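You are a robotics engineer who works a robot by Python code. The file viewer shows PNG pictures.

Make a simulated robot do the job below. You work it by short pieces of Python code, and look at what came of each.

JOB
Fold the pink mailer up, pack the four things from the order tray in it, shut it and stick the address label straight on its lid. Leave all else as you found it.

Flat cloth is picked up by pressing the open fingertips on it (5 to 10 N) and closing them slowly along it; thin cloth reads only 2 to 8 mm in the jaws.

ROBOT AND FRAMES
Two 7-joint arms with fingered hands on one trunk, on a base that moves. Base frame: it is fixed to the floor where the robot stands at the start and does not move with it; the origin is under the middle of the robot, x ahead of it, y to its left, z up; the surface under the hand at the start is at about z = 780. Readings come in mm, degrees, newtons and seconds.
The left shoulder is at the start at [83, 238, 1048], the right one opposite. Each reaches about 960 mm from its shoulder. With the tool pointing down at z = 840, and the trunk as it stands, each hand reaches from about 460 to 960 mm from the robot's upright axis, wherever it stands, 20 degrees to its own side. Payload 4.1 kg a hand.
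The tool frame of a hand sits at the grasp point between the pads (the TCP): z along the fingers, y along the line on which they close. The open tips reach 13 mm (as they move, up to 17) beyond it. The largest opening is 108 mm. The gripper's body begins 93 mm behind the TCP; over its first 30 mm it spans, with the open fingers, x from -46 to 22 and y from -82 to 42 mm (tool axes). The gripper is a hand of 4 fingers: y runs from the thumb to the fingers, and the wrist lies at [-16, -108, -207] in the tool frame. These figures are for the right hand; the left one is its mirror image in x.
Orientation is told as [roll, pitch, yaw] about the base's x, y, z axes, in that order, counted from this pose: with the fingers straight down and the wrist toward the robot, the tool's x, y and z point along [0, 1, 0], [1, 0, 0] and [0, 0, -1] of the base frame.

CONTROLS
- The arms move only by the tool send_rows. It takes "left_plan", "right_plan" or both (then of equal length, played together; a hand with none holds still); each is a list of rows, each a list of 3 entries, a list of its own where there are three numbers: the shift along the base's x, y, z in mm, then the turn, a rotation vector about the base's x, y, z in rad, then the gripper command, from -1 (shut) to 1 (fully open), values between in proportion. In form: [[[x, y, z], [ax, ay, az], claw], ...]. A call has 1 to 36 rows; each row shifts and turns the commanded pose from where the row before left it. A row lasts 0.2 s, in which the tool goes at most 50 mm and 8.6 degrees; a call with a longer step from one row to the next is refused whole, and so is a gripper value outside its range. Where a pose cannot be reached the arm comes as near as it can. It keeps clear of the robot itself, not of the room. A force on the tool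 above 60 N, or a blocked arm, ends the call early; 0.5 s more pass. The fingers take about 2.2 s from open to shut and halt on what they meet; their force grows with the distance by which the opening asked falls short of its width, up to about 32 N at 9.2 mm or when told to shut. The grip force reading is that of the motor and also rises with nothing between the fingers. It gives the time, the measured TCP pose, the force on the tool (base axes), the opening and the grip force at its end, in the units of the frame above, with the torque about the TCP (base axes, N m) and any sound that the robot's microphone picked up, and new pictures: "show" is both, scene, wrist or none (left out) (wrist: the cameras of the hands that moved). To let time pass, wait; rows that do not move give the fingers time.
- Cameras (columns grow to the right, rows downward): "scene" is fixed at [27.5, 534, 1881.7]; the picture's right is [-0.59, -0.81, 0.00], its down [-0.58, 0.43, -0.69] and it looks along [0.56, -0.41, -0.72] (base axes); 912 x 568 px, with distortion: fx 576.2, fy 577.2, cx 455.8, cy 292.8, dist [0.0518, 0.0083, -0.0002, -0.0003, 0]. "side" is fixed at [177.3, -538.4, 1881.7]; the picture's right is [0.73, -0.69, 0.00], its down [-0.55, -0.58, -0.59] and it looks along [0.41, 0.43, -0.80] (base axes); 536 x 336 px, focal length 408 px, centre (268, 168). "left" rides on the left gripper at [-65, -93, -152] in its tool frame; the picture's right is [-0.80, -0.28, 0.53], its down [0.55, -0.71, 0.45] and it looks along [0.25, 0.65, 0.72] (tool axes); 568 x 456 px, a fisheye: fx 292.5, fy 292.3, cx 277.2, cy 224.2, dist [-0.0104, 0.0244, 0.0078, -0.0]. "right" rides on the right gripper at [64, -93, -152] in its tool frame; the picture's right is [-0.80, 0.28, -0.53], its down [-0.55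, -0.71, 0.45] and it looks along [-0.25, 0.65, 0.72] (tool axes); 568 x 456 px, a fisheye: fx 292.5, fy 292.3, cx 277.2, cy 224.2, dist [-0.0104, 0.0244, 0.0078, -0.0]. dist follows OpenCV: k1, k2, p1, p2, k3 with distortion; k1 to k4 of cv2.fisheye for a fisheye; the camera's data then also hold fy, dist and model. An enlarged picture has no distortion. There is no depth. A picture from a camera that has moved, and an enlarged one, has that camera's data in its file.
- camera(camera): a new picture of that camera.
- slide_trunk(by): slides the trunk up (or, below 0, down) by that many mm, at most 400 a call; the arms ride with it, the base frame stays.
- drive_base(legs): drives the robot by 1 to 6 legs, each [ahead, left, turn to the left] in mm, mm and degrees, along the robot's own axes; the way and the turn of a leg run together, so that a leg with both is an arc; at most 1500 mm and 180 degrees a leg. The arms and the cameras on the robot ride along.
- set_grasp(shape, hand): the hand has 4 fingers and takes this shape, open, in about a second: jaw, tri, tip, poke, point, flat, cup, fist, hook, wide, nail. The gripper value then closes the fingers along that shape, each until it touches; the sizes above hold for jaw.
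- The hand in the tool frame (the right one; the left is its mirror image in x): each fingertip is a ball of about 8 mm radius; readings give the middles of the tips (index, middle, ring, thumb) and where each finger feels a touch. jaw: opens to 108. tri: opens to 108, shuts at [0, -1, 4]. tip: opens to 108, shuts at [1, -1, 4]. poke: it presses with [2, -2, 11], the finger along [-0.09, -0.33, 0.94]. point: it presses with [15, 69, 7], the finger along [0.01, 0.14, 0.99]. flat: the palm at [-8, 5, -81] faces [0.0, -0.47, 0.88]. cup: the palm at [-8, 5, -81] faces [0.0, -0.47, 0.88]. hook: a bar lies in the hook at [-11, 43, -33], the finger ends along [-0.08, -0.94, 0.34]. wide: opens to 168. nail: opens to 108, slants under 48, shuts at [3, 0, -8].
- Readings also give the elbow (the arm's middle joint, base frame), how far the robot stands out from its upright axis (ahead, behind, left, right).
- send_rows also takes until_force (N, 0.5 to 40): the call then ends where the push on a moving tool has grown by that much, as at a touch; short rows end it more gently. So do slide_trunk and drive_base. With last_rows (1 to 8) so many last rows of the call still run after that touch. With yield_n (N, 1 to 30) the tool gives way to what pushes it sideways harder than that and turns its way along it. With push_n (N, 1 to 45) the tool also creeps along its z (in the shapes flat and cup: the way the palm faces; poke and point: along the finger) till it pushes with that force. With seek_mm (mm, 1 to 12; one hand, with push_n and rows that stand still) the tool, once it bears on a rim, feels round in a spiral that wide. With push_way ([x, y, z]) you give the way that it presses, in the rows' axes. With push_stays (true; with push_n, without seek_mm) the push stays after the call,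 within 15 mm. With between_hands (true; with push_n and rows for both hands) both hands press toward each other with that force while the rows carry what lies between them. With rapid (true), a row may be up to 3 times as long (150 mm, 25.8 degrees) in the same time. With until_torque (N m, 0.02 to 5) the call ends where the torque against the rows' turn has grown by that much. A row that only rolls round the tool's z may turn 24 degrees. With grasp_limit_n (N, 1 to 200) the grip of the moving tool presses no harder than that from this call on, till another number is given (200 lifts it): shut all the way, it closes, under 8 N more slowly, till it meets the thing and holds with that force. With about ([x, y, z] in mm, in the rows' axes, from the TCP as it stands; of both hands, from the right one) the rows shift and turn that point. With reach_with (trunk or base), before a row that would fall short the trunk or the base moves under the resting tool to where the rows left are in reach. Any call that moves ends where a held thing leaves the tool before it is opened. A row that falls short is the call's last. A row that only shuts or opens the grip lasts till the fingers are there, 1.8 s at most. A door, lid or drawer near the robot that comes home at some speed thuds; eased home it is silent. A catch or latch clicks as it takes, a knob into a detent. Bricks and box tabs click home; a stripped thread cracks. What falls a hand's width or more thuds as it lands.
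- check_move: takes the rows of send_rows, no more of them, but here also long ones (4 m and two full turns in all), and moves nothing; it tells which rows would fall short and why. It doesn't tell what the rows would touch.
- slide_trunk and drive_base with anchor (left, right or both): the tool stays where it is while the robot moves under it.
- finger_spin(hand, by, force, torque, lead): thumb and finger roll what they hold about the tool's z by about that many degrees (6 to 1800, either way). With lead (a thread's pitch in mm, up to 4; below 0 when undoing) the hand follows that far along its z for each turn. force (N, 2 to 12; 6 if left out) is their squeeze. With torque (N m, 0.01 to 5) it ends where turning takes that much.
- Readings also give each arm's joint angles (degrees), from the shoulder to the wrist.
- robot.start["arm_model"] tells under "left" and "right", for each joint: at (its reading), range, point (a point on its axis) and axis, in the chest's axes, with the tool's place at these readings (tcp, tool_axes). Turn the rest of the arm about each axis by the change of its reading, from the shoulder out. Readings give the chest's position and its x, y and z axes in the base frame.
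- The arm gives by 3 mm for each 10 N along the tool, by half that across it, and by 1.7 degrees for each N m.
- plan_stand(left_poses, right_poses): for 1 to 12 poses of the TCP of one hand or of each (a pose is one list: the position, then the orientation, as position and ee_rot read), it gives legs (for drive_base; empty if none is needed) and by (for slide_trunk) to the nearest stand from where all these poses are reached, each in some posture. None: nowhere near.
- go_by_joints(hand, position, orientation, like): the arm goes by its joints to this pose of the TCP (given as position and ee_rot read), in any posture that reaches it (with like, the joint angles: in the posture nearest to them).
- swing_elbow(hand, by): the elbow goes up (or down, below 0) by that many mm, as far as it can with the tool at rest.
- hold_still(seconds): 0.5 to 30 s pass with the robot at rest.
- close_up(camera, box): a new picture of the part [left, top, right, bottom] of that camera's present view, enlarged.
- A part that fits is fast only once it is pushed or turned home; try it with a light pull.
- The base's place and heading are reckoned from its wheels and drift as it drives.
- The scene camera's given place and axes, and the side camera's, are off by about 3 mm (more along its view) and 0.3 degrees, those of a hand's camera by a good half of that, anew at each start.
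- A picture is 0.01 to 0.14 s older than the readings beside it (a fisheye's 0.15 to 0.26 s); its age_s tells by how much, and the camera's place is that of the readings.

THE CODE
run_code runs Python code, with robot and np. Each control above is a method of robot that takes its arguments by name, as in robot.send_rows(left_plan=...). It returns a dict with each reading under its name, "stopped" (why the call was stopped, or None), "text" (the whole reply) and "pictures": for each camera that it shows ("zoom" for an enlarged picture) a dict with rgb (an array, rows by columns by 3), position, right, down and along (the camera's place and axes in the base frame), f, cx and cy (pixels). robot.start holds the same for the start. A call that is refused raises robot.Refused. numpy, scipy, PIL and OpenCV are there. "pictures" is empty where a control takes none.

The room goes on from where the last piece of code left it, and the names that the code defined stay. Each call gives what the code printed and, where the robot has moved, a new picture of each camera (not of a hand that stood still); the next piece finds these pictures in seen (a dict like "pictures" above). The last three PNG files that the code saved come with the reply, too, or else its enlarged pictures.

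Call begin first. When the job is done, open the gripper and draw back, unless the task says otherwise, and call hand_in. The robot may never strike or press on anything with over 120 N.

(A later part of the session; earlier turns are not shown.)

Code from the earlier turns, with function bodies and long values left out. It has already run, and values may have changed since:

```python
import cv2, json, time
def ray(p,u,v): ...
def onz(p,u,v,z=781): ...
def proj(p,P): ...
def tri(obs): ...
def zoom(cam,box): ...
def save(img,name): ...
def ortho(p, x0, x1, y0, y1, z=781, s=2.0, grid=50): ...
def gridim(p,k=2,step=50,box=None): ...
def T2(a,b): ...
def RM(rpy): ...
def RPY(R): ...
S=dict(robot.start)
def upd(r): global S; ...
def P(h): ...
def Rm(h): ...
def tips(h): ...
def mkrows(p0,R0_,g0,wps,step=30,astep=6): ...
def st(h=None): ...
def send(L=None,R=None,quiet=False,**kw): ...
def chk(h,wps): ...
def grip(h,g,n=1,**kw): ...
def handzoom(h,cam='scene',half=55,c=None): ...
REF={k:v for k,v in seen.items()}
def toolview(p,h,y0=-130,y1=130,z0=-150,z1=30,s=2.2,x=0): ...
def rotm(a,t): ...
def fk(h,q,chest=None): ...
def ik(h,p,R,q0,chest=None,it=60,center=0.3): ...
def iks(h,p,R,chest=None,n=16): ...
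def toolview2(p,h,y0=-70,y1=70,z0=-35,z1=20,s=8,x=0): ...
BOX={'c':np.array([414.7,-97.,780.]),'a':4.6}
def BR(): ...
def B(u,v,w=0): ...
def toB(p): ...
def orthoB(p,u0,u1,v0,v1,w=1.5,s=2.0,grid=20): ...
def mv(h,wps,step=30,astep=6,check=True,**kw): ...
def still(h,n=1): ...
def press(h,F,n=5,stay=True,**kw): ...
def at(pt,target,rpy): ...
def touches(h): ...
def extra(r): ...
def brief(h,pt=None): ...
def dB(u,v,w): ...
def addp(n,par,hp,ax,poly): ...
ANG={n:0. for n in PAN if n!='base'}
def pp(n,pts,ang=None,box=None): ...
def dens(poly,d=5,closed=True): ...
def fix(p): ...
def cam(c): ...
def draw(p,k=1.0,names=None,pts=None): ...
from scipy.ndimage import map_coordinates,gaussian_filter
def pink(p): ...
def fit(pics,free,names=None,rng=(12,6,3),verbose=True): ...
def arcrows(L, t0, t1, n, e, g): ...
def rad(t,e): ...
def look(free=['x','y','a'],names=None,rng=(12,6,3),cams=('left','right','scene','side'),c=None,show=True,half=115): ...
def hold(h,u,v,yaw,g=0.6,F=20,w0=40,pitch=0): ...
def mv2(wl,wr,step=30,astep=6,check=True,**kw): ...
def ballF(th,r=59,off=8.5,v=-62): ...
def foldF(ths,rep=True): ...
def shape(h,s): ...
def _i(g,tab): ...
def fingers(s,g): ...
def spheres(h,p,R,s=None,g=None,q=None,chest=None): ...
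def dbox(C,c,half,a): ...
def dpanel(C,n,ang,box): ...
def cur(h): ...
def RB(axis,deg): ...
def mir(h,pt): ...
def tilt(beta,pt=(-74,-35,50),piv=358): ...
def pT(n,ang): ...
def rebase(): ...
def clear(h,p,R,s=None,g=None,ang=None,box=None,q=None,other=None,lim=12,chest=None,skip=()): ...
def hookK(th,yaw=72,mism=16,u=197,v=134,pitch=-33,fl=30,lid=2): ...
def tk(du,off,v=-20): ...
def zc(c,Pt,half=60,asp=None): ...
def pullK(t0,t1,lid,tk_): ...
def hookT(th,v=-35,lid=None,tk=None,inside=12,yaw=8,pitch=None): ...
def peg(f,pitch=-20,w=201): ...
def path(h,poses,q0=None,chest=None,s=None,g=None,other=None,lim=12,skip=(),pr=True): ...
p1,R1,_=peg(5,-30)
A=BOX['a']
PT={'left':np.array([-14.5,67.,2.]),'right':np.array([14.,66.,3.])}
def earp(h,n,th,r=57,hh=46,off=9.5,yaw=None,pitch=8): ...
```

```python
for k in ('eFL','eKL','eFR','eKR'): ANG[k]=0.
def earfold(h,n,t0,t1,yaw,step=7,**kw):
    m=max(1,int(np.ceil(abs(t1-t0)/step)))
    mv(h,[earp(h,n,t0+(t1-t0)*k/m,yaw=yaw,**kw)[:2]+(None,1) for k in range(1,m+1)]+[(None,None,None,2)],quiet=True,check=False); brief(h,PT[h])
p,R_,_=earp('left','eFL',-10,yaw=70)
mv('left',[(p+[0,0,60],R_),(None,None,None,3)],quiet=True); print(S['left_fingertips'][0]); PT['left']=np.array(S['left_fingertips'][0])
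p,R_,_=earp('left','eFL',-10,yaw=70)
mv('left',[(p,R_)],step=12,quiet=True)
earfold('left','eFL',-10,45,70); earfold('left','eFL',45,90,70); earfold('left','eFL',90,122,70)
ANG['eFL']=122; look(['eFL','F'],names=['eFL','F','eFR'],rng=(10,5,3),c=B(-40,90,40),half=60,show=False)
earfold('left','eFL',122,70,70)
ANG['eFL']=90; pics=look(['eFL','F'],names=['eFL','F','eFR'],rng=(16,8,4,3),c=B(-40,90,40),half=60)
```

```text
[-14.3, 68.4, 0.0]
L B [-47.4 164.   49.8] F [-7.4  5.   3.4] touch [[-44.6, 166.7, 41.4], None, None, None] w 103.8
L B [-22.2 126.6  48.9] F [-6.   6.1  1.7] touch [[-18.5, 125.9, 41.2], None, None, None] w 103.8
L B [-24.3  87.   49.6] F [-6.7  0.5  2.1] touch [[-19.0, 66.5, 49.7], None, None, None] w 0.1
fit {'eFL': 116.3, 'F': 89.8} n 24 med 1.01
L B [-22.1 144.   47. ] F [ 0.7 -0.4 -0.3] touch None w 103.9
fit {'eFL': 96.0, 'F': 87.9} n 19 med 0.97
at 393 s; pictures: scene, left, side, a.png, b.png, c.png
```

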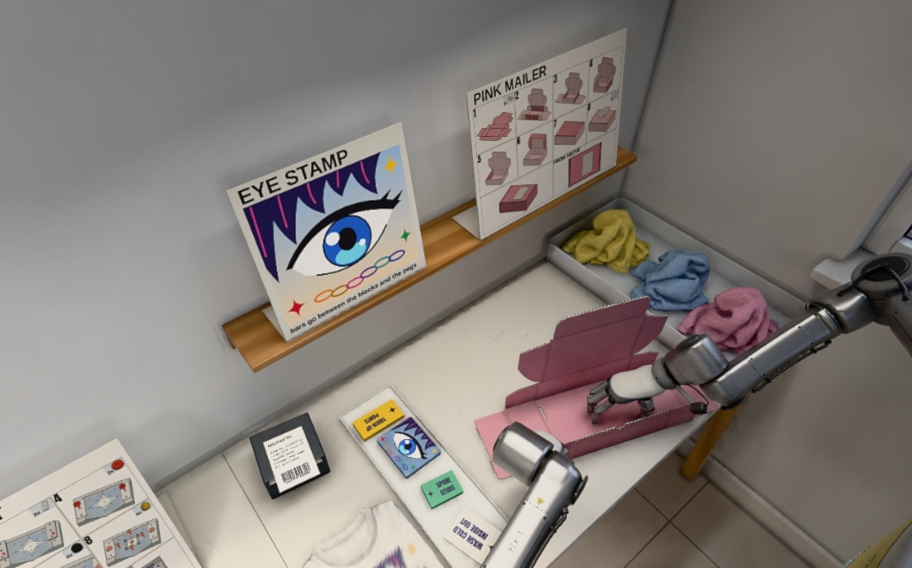

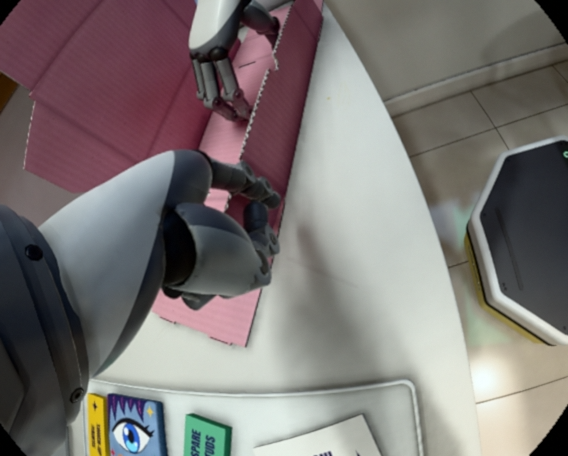

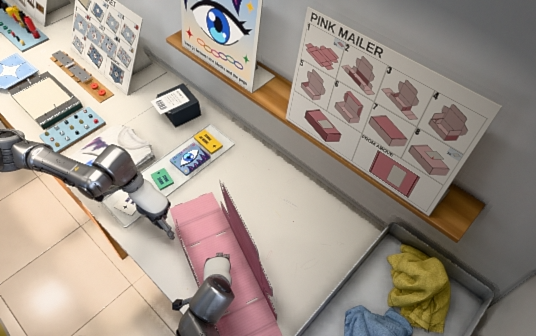

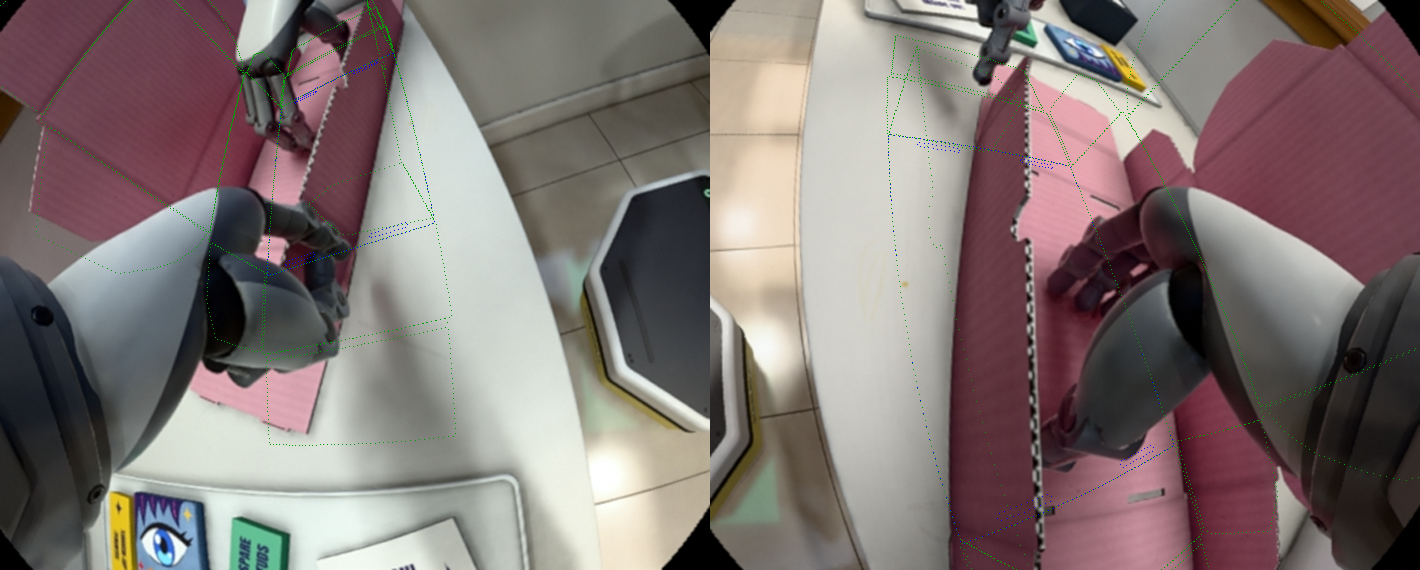

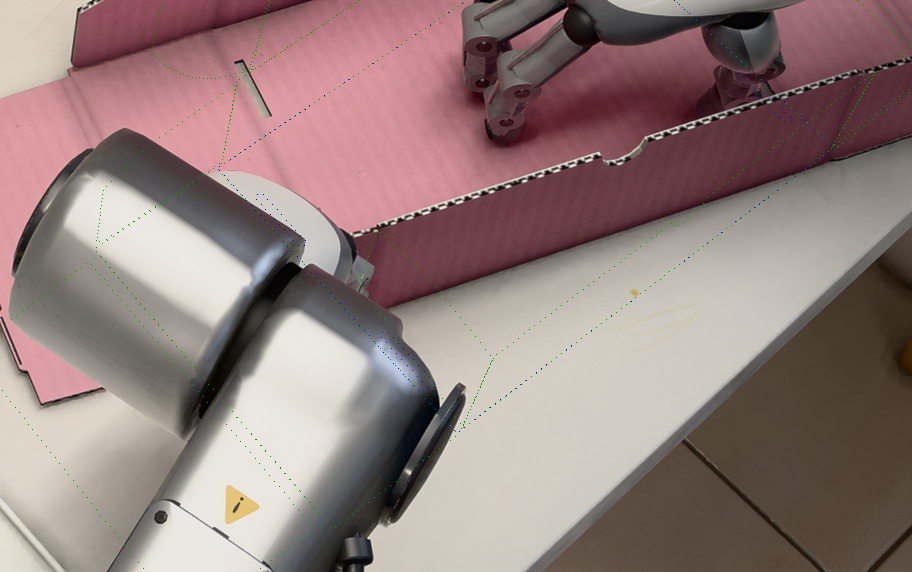

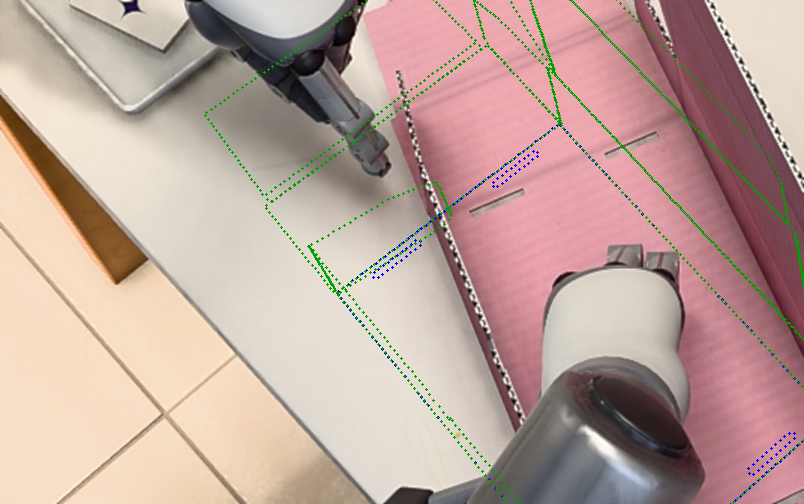

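```python
ANG.update(eFL=5,F=88); BOX['c']=np.array([398.,-112,780]); BOX['a']=-19.
pics=look(['x','y','a'],rng=(25,14,8,4),c=B(0,0,60),half=110,show=False)
pics=look(['x','y','a','K','lid','F','eFL','sL','sR'],rng=(6,4,3),c=B(0,0,60),half=110,cams=('left','right','scene','side'))
save(np.hstack([zc('right',B(-76,160,15),35)['rgb'],zc('left',B(-76,160,15),60)['rgb']]),'a.png')
save(zc('side',B(-76,160,15),25)['rgb'],'c.png')
brief('right'); brief('left',PT['left'])
```

```text
fit {'x': 396.5, 'y': -124.8, 'a': -17.4} n 968 med 0.9
fit {'x': 396.5, 'y': -124.9, 'a': -17.3, 'K': 90.3, 'lid': 2.7, 'F': 93.0, 'eFL': 0.9, 'sL': 1.9, 'sR': 3.0} n 837 med 0.55
R B [-28.8 -32.3  14.4] F [ 4.9 -0.7 20.3] touch [[-19.8, 20.6, 3.4], [-1.9, 7.7, 2.1], None, [-48.2, -81.8, 3.7]] w 78.2
L B [-92.8 140.8  47. ] F [ 0.8 -0.2 -0.3] touch None w 103.9
at 393 s; pictures: b.png, a.png, c.png
```

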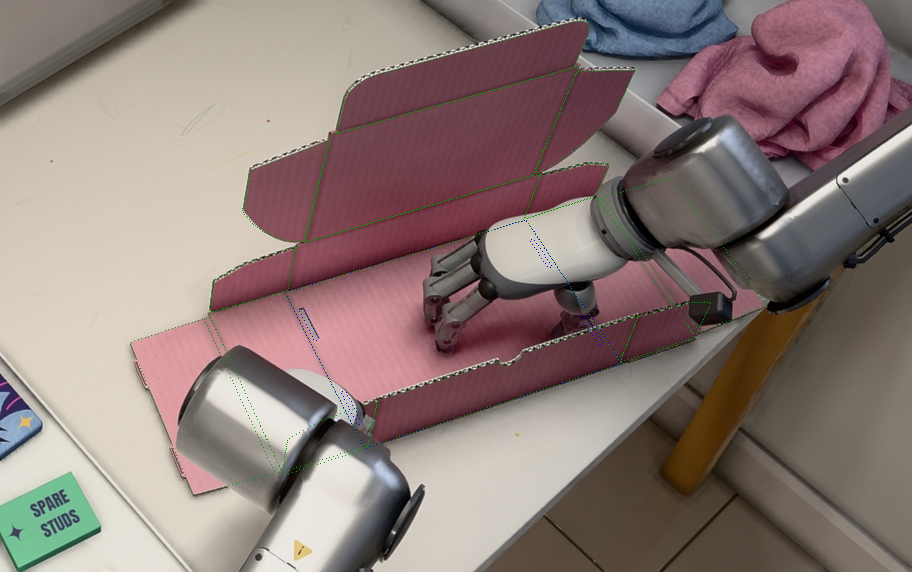

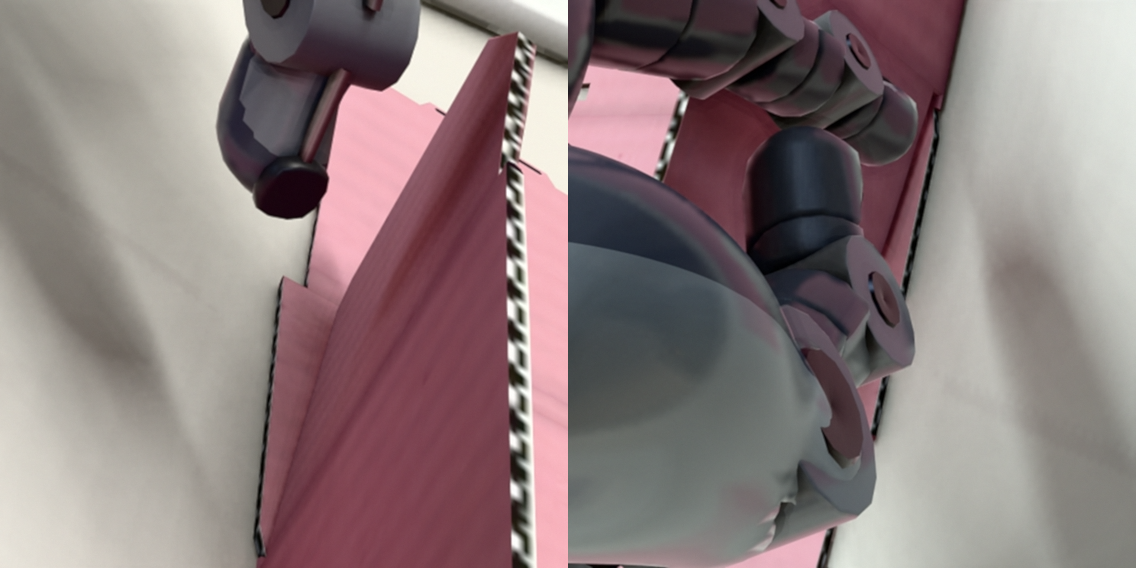

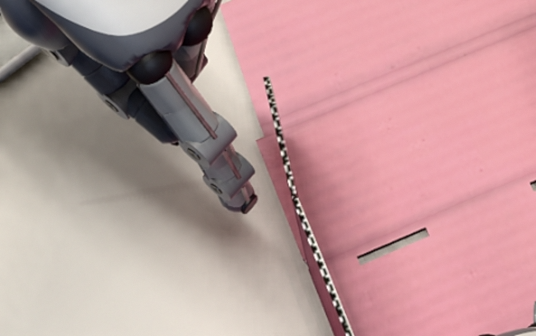

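```python
ANG.update(eFL=4,F=90,sL=0,sR=0)
mv('right',[(P('right')+[0,0,4]+dB(3,0,0),None),(P('right')+[0,0,110]+dB(3,0,0),None),(np.array([330,-330,1000.]),[0,0,35])],quiet=True)
mv('left',[(P('left')+dB(-10,0,0),None),(P('left')+dB(-10,0,90),None)],quiet=True)
now=robot.camera(camera='scene')['pictures']['scene']
a=REF['scene']['rgb'][180:420,530:830]; b=now['rgb'][180:420,530:830]
save(cv2.resize(np.hstack([a,b]),None,fx=2.4,fy=2.4,interpolation=cv2.INTER_CUBIC),'c.png')
shape('left','jaw'); A=BOX['a']
mv('left',[(B(-76,35,130),[0,0,A-3],-0.2)],quiet=True); grip('left',-0.2,n=2,quiet=True)
pics=look(['x','y','a','K','lid','F'],rng=(6,4,3),c=B(0,0,60),half=110,cams=('left','right','scene'))
path('left',[(B(-76,35,52),[0,0,A-3])],g=-0.2,lim=25)
```

```text
fit {'x': 397.1, 'y': -125.8, 'a': -17.3, 'K': 90.7, 'lid': 2.4, 'F': 91.6} n 642 med 0.73
0 OK  25 [ 56  26 -82 118  20 -85  83] indexT/F:19 midT/F:20 thumbT/F:21 ringT/F:22
at 402 s; pictures: scene, right, left, side, c.png, a.png, b.png
```

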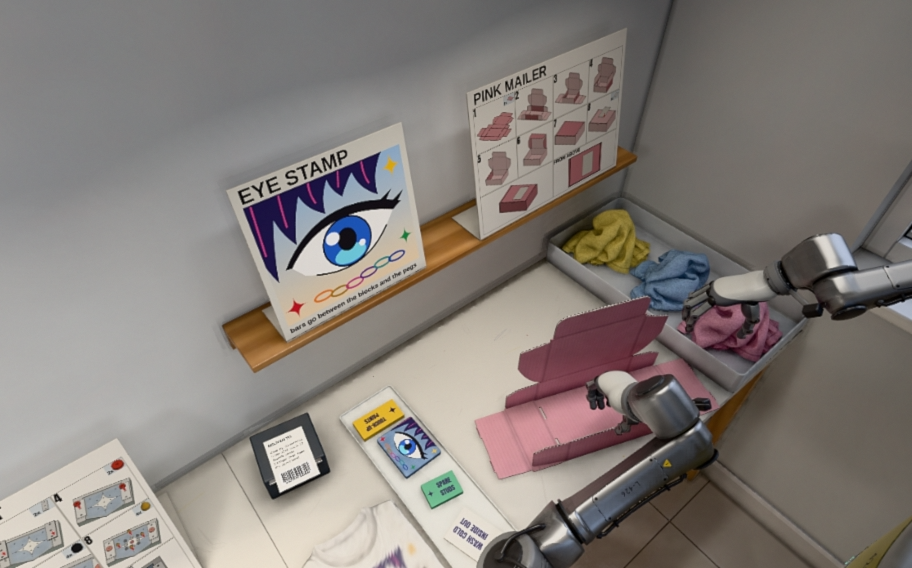

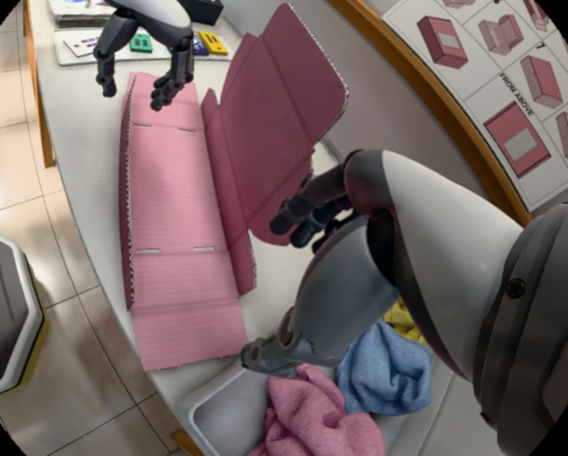

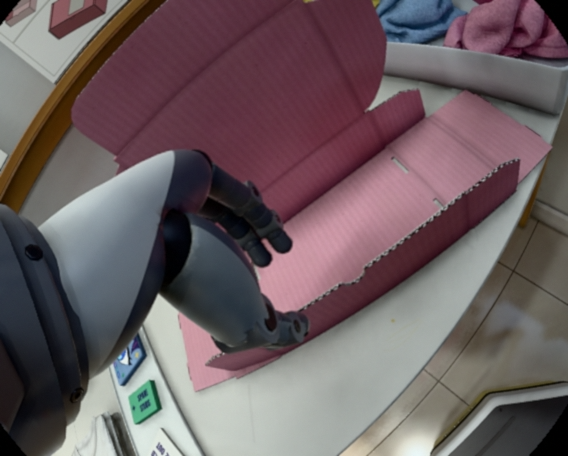

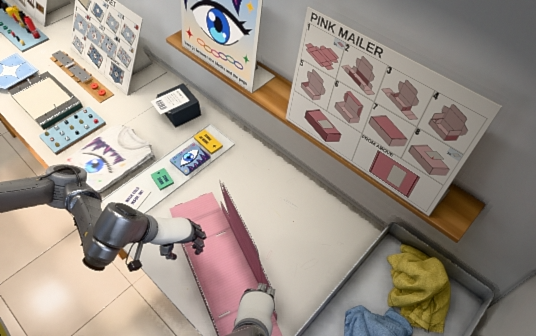

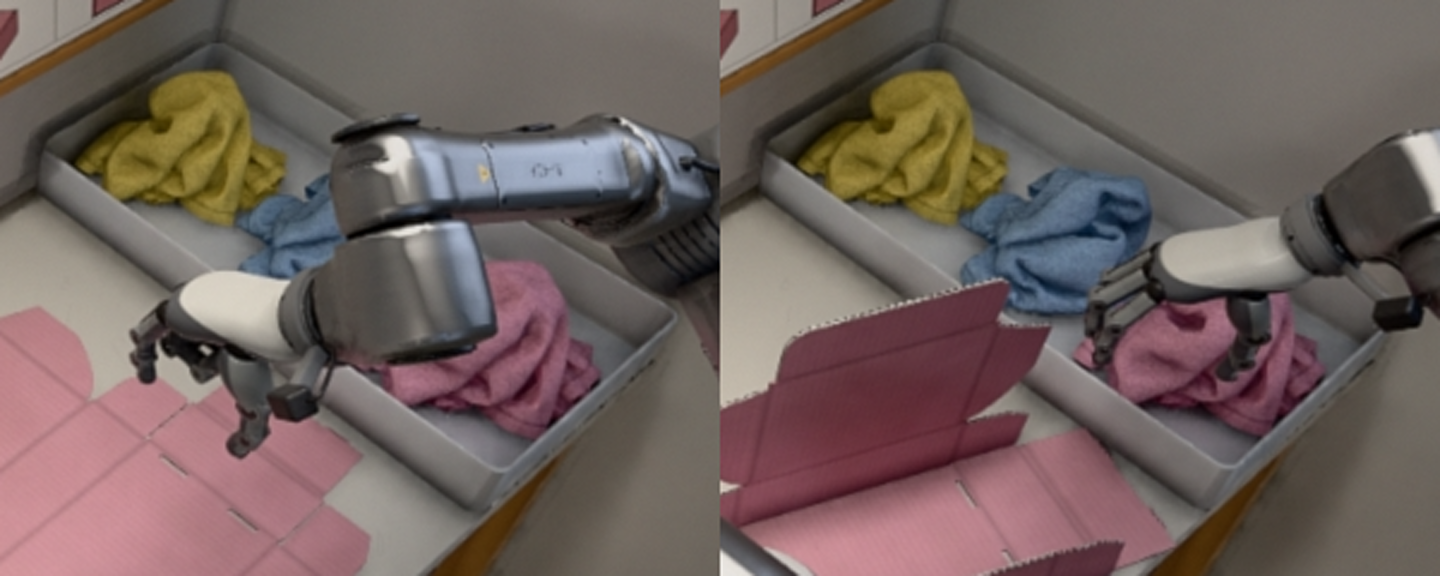

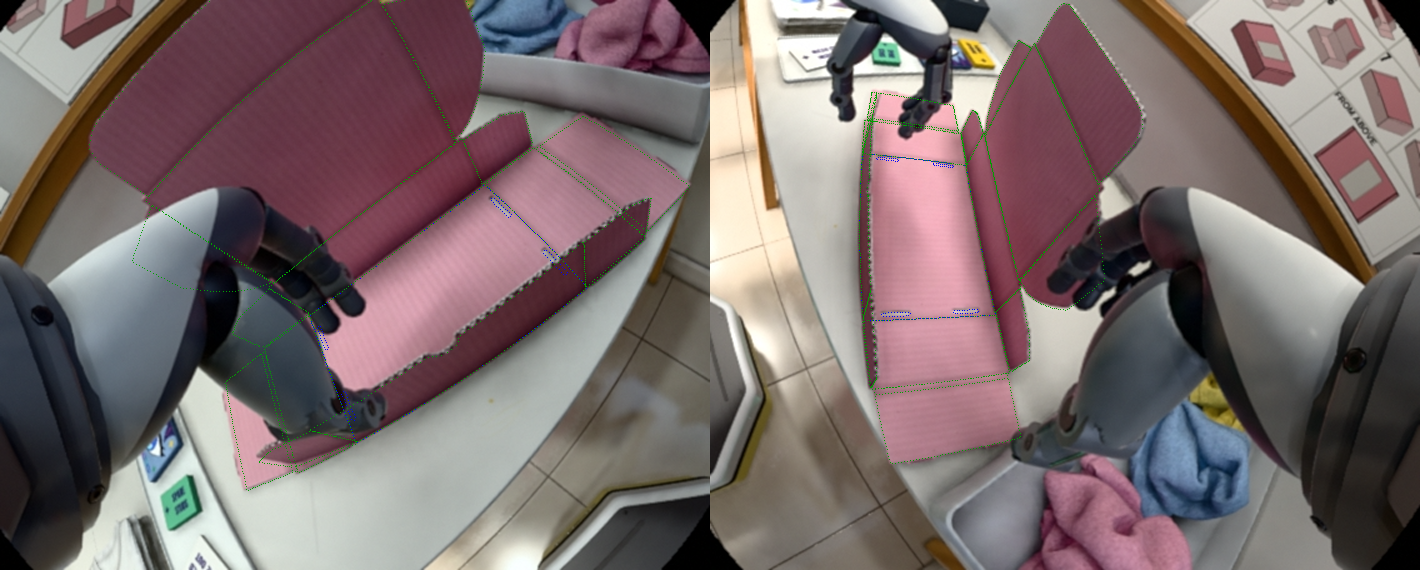

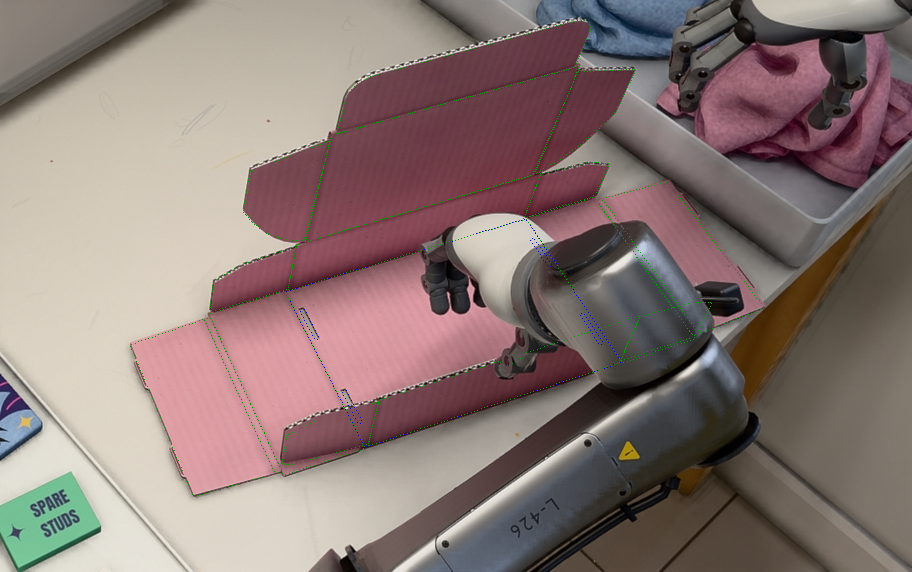

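```python
def carry(h,c1,a1,n=12,lift=1.0,**kw):
    c0=BOX['c'].copy(); a0=BOX['a']; p0=P(h); R_0=Rm(h); wp=[]
    for k in range(1,n+1):
        t=k/n; Rz=rotm([0,0,1],np.radians((a1-a0)*t))
        wp.append((c0+(np.array([c1[0],c1[1],780.])-c0)*t+Rz@(p0-c0)+[0,0,lift*(k<n)],Rz@R_0,None,1))
    r=mv(h,wp+[(None,None,None,2)],quiet=True,**kw); BOX['c']=np.array([c1[0],c1[1],780.]); BOX['a']=a1; brief(h); return r
mv('left',[(B(-75,35,52),[0,0,A-3])],step=15,quiet=True)
grip('left',-1,n=3,grasp_limit_n=16,quiet=True); brief('left')
carry('left',(400,-112),-14,n=4)
carry('left',(405,-110),3,n=12)
pics=look(['x','y','a'],rng=(15,8,4,3),c=B(0,0,60),half=110,cams=('left','right','scene'))
```

```text
L B [-73.4  35.6  51.2] F [ 0.2 -0.2  0.1] touch [[-74.7, 27.4, 46.9], [-75.3, 45.3, 47.1], [-75.7, 63.1, 51.6], [-78.2, 36.1, 47.8]] w 0.0
L B [-73.6  36.2  51. ] F [ 0.1 -0.3  0.1] touch [[-75.2, 27.8, 46.3], [-76.0, 45.9, 47.8], [-76.2, 63.3, 50.4], [-78.8, 36.4, 48.5]] w 0.0
L B [-74.5  35.7  50.9] F [-0.9  0.3 -0.3] touch [[-75.2, 27.6, 47.0], [-76.7, 46.3, 48.2], [-79.1, 62.9, 51.2], [-79.5, 36.6, 48.1]] w 0.0
fit {'x': 405.6, 'y': -105.4, 'a': 6.9} n 547 med 0.73
at 411 s; pictures: scene, left, side, a.png, b.png
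```

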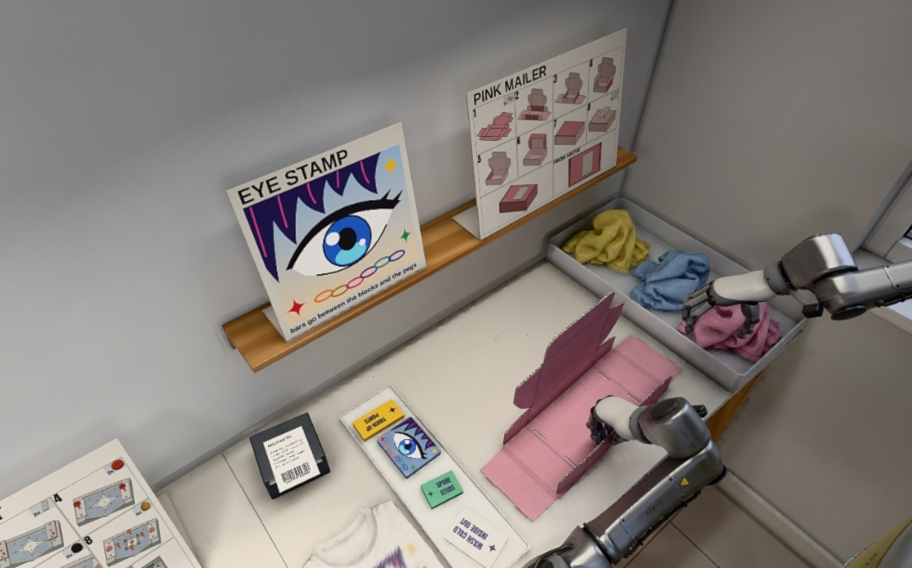

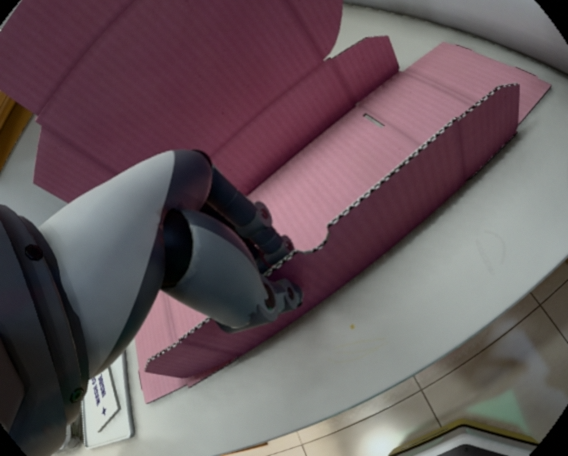

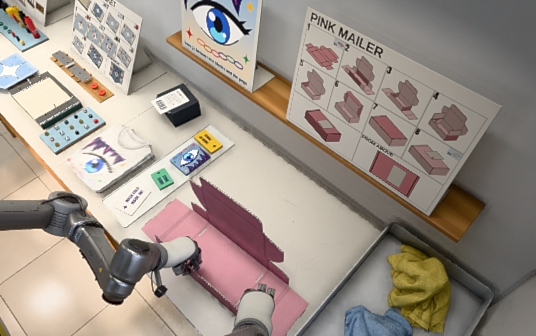

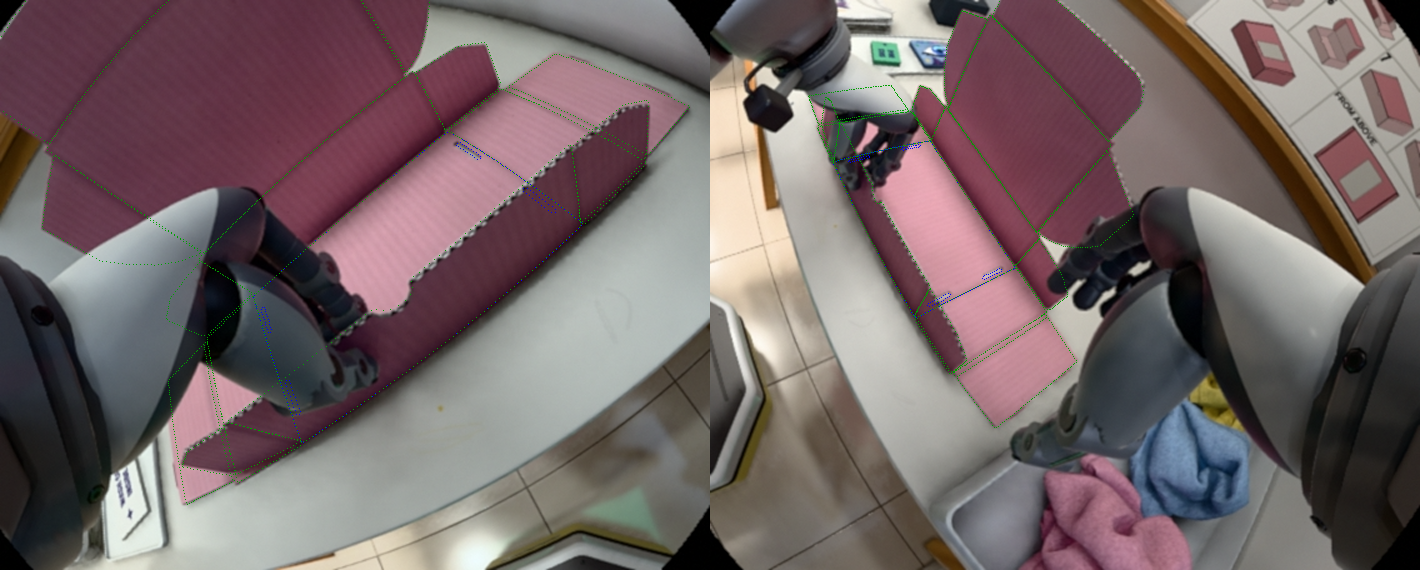

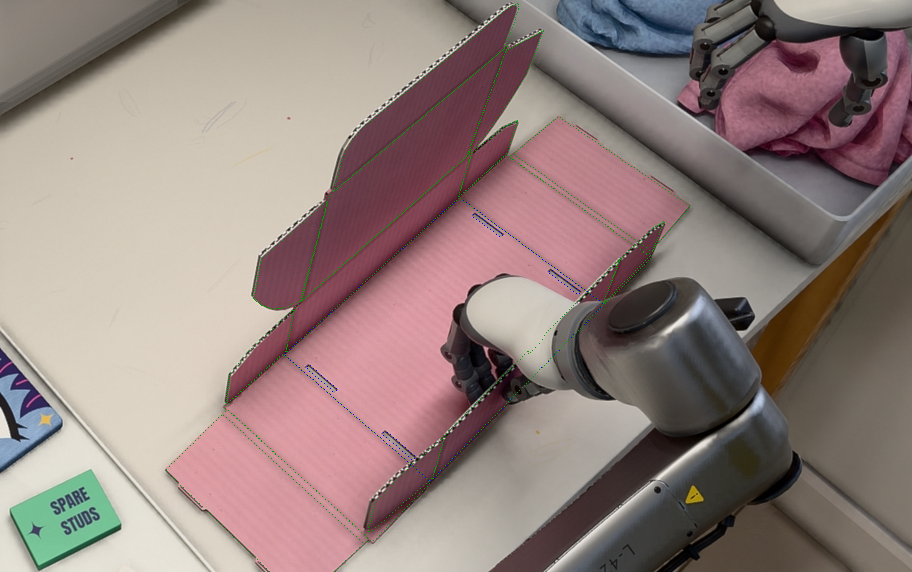

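```python
carry('left',(405,-110),3.5,n=4,lift=0)
grip('left',-0.2,n=3,grasp_limit_n=200,quiet=True)
mv('left',[(P('left')+[0,0,70],None),(B(-60,240,170),[0,8,BOX['a']-65])],quiet=True)
shape('left','point')
pics=look(['x','y','a','F','eFL'],rng=(8,4,3),c=B(0,0,60),half=110,show=False); A=BOX['a']
o=[0,0,A+58]
path('right',[(B(-12,-25,w),o) for w in (120,16)],g=0.7,lim=25,skip=('base','table'))
oh=spheres('right',B(-12,-25,16),RM(o),'jaw',0.7)
for n,yaw in (('eFL',65),('eKL',60)):
    print(n); path('left',[earp('left',n,t,yaw=yaw,hh=14,r=56) for t in (-10,20,50,80,105,128)],s='point',other=oh,lim=8,skip=('base','table','sL'))
```

```text
L B [-72.   36.4  53.1] F [-0.1  0.6 -0.4] touch [[-73.7, 26.5, 49.2], [-73.8, 45.5, 49.7], [-74.4, 63.4, 52.9], [-75.6, 37.4, 51.1]] w 0.0
fit {'x': 407.8, 'y': -105.4, 'a': 6.3, 'F': 89.4, 'eFL': 525.4} n 888 med 0.84
0 OK  23 [ 63  63 -74 121  71 -43  10] ring1/lid:18
1 OK  31 [ 48  54 -68 113  62 -44   4] ring1/K:23 ring1/lid:25
eFL
0 OK  10 [ 36  53 -64 134  42 -65  25] indexT/eFL:1
1 OK  14 [ 41  55 -67 129  46 -61  24] indexT/eFL:2
2 OK  19 [ 45  53 -68 125  49 -59  23] indexT/eFL:3
3 OK  23 [ 48  49 -69 121  50 -60  23] indexT/eFL:3
4 OK  25 [ 50  46 -70 119  49 -60  25] indexT/eFL:3
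5 OK  25 [ 51  43 -72 119  47 -61  28] indexT/eFL:2
eKL
0 OK  41 [ 48  45 -59 102  60 -60   8] index1/eKL:-7 thumbT/eKL:1
1 OK  35 [ 48  49 -63 108  58 -58  14] index1/eKL:0 thumbT/eKL:6
2 OK  31 [ 48  49 -66 113  54 -58  20] indexT/eKL:2
3 OK  29 [ 49  47 -68 115  51 -59  24] indexT/eKL:3
4 OK  30 [ 51  44 -70 114  49 -60  27] indexT/eKL:3
5 OK  32 [ 53  42 -71 111  50 -60  28] indexT/eKL:3
at 420 s; pictures: scene, left, side, 726_zoom.png, 728_zoom.png
```

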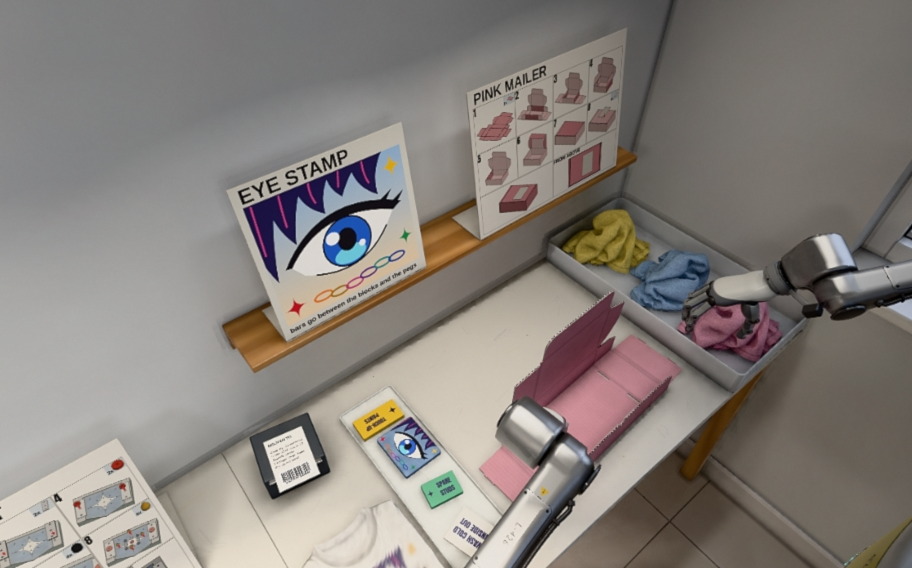

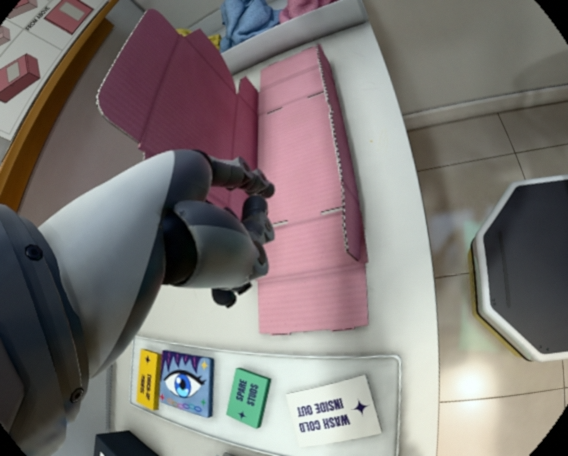

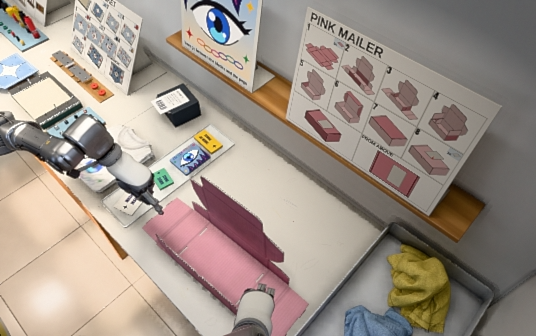

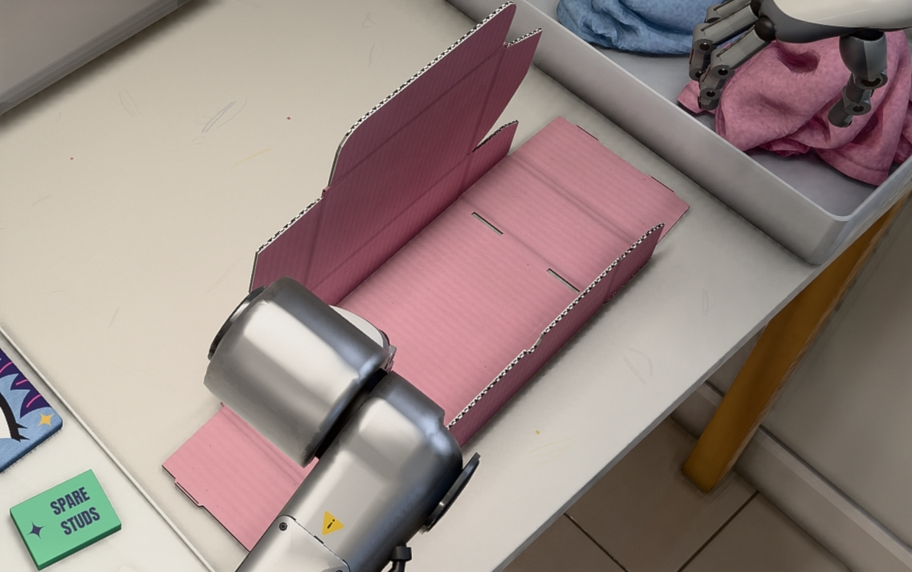

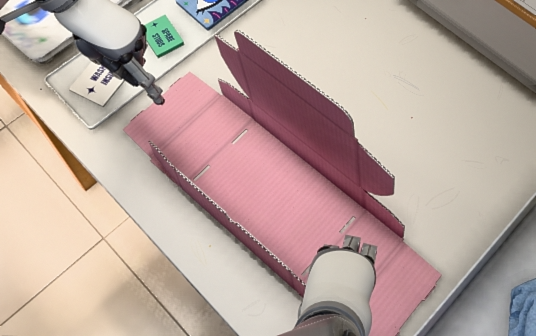

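```python
ANG['eFL']=4.
mv('right',[(B(-12,-25,200),[0,0,A+58],0.7)],quiet=True)
hold('right',-12,-25,58,0.7,26,w0=60)
pics=look(['x','y','a'],rng=(5,3),c=B(0,0,60),half=110,show=False); A=BOX['a']
def earfold(h,n,t0,t1,yaw,step=5,F=4,**kw):
    m=max(1,int(np.ceil(abs(t1-t0)/step)))
    yw=(lambda t: yaw) if np.isscalar(yaw) else yaw
    r=mv(h,[earp(h,n,t,yaw=yw(t),**kw)[:2]+(None,1) for t in t0+(t1-t0)*np.arange(1,m+1)/m]+[(None,None,None,2)],quiet=True,check=False,until_force=F); brief(h,PT[h]); return r['stopped']
EK=dict(hh=14,r=56)
p,R_,_=earp('left','eFL',-10,yaw=65,**EK)
mv('left',[(p+[0,0,90],R_),(None,None,None,3)],quiet=True); PT['left']=np.array(S['left_fingertips'][0]); print(PT['left'])
p,R_,_=earp('left','eFL',-10,yaw=65,**EK)
mv('left',[(p,R_)],step=12,quiet=True)
ims=[]
for t0,t1 in ((-10,15),(15,30),(30,50)):
    s_=earfold('left','eFL',t0,t1,65,**EK); ims.append(zc('right',B(-55,150,25),45)['rgb'])
    if s_: break
save(np.hstack(ims),'a.png'); save(zc('side',B(-55,150,25),35)['rgb'],'b.png')
```

```text
>> stopped in row 5 (right hand): the force on the tool changed by as much as was asked; the commanded pose now lies on the row's line, as far along as the tool got
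R B [ -9.7 -23.   14.4] F [-1.1  0.7 27.1] touch [None, [24.6, 16.7, 3.2], None, [-39.1, -76.0, 2.3]] w 92.9
fit {'x': 408.0, 'y': -105.1, 'a': 6.4} n 785 med 0.78
[-14.   67.8  -0.5]
L B [-71.4 172.8  16.5] F [-0.1 -0.1  0.4] touch [[-64.0, 171.2, 33.4], None, None, None] w 0.3
L B [-55.3 166.5  15.7] F [-1.4 -0.6 -0.3] touch [[-49.3, 160.6, 17.3], None, None, None] w 103.8
L B [-39.8 157.3  16.7] F [-0.   0.6 -0.1] touch [[-33.0, 150.5, 18.8], None, None, None] w 0.2
at 437 s; pictures: scene, right, left, side, a.png, b.png
```

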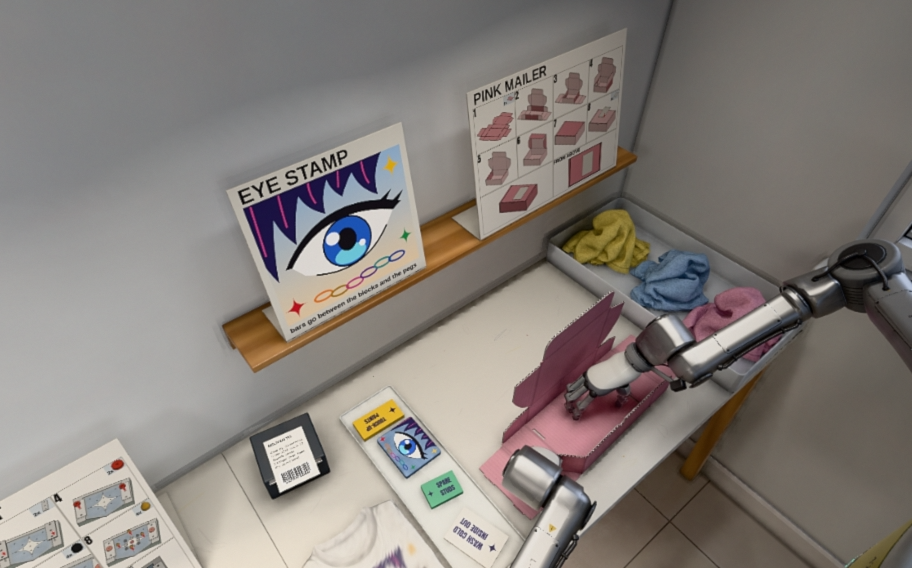

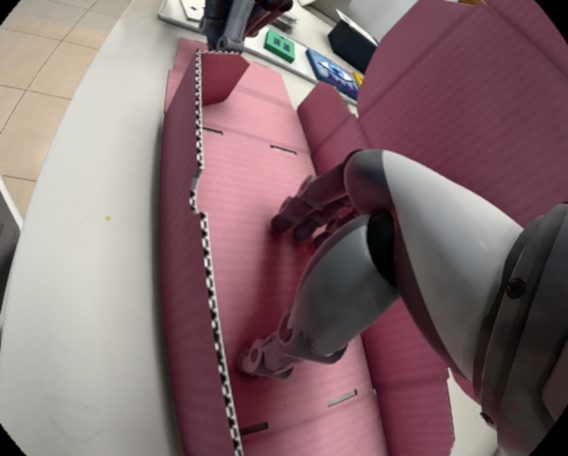

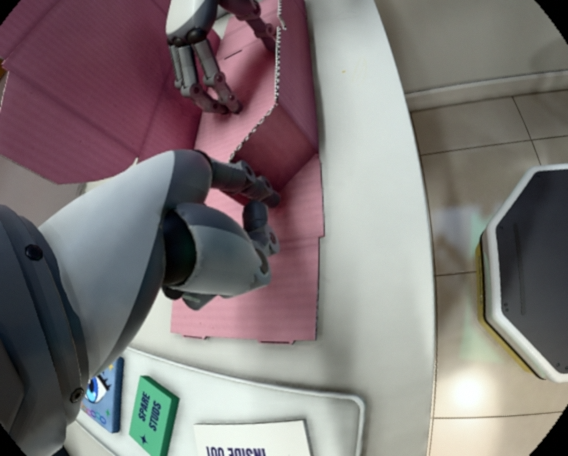

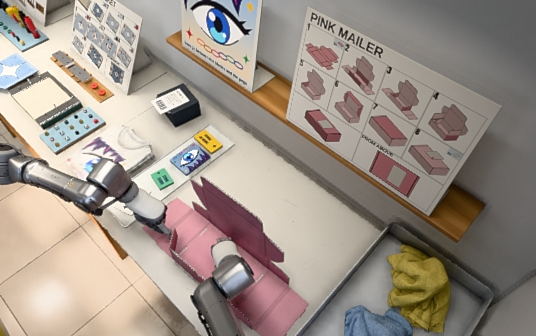

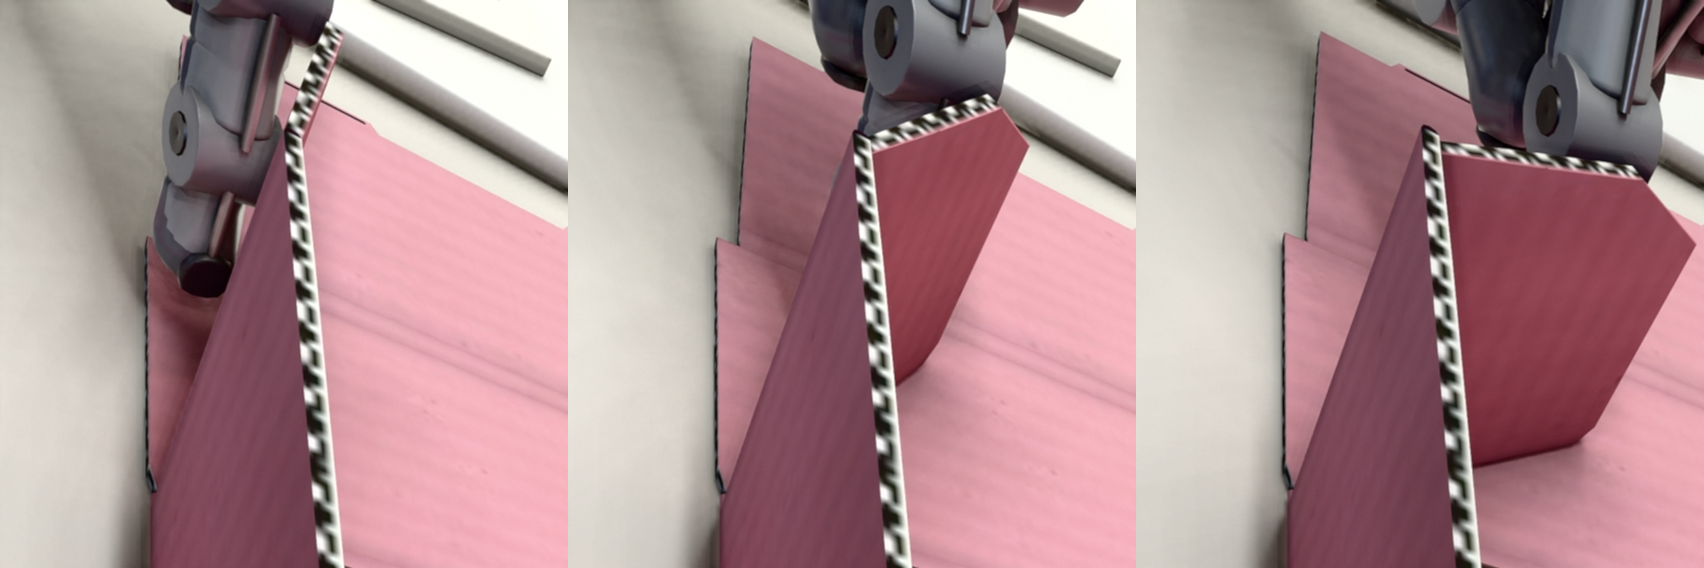

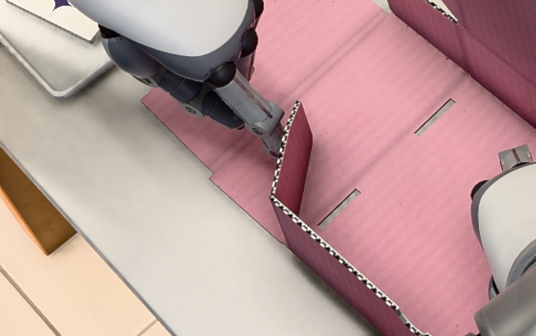

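```python
from scipy.ndimage import uniform_filter
def tex(p,k=5):
    a=p['rgb'].astype(float); g=a[...,1]; s=np.sqrt(np.maximum(uniform_filter(g*g,k)-uniform_filter(g,k)**2,0))
    pk=uniform_filter((a[...,0]-a[...,1])/(a[...,0]+a[...,1]+25),3)
    return gaussian_filter(np.minimum(s,50)*np.clip(1-pk/0.12,0,1),1.0)
EDGE={}
for s,k in ((1,'L'),(-1,'R')):
    for t,w in ((-1,'F'),(1,'K')): EDGE['e'+w+k]=[(t*143.5,s*122,0),(t*140,s*162,0),(t*128,s*187,0)]
    EDGE['f'+k]=[(286,s*112,0),(267,s*167,0)]
EDGE['tuck']=[(340,-102,0),(352.7,-96.7,0),(358,-84,0),(358,84,0),(352.7,96.7,0),(340,102,0)]
EDGE['F']=[(-145.5,-110,0),(-145.5,110,0)]
def scan(n,pics,lo,hi,par=None,set_=True):
    par=par or n; o=dens(EDGE[n],2,closed=False)[0]; ts=np.arange(lo,hi,0.5); tot=[]
    for p in pics:
        T=tex(p); sc_=[]
        for t in ts:
            uv=proj(p,pp(n,o,dict(ANG,**{par:t}))); sc_.append(map_coordinates(T,[uv[:,1],uv[:,0]],order=1,cval=0).mean())
        tot.append(np.array(sc_))
    best=ts[np.sum(tot,0).argmax()]
    print('scan',par,best,[(float(ts[s.argmax()]),int(s.max())) for s in tot])
    if set_: ANG[par]=float(best)
    return best
s_=earfold('left','eFL',50,90,65,**EK) or earfold('left','eFL',90,118,65,**EK)
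pz=[zc('right',B(-40,110,50),70),zc('side',B(-40,110,50),35)]; scan('eFL',pz,90,140)
earfold('left','eFL',118,70,65,step=7,**EK)
pz=[zc('right',B(-40,110,50),70),zc('side',B(-40,110,50),35),zc('left',B(-40,110,50),90)]; scan('eFL',pz,60,120)
save(np.hstack([draw(pz[0]),draw(pz[2])]),'a.png'); save(draw(pz[1],1.5),'b.png')
```

```text
L B [-20.3 123.9  13.5] F [-0.2  0.8 -1. ] touch [[-21.1, 114.6, 31.1], None, None, None] w 103.6
L B [-24.1  98.2  16.4] F [0.3 0.4 0.7] touch [[-26.2, 90.6, 17.4], None, None, None] w 103.6
scan eFL 117.5 [(112.0, 14), (118.5, 18)]
L B [-26.1 141.4  15.9] F [ 1.  -0.1 -0.2] touch None w 0.0
scan eFL 77.5 [(70.0, 13), (79.0, 17), (77.5, 22)]
at 445 s; pictures: scene, left, side, a.png, b.png
```

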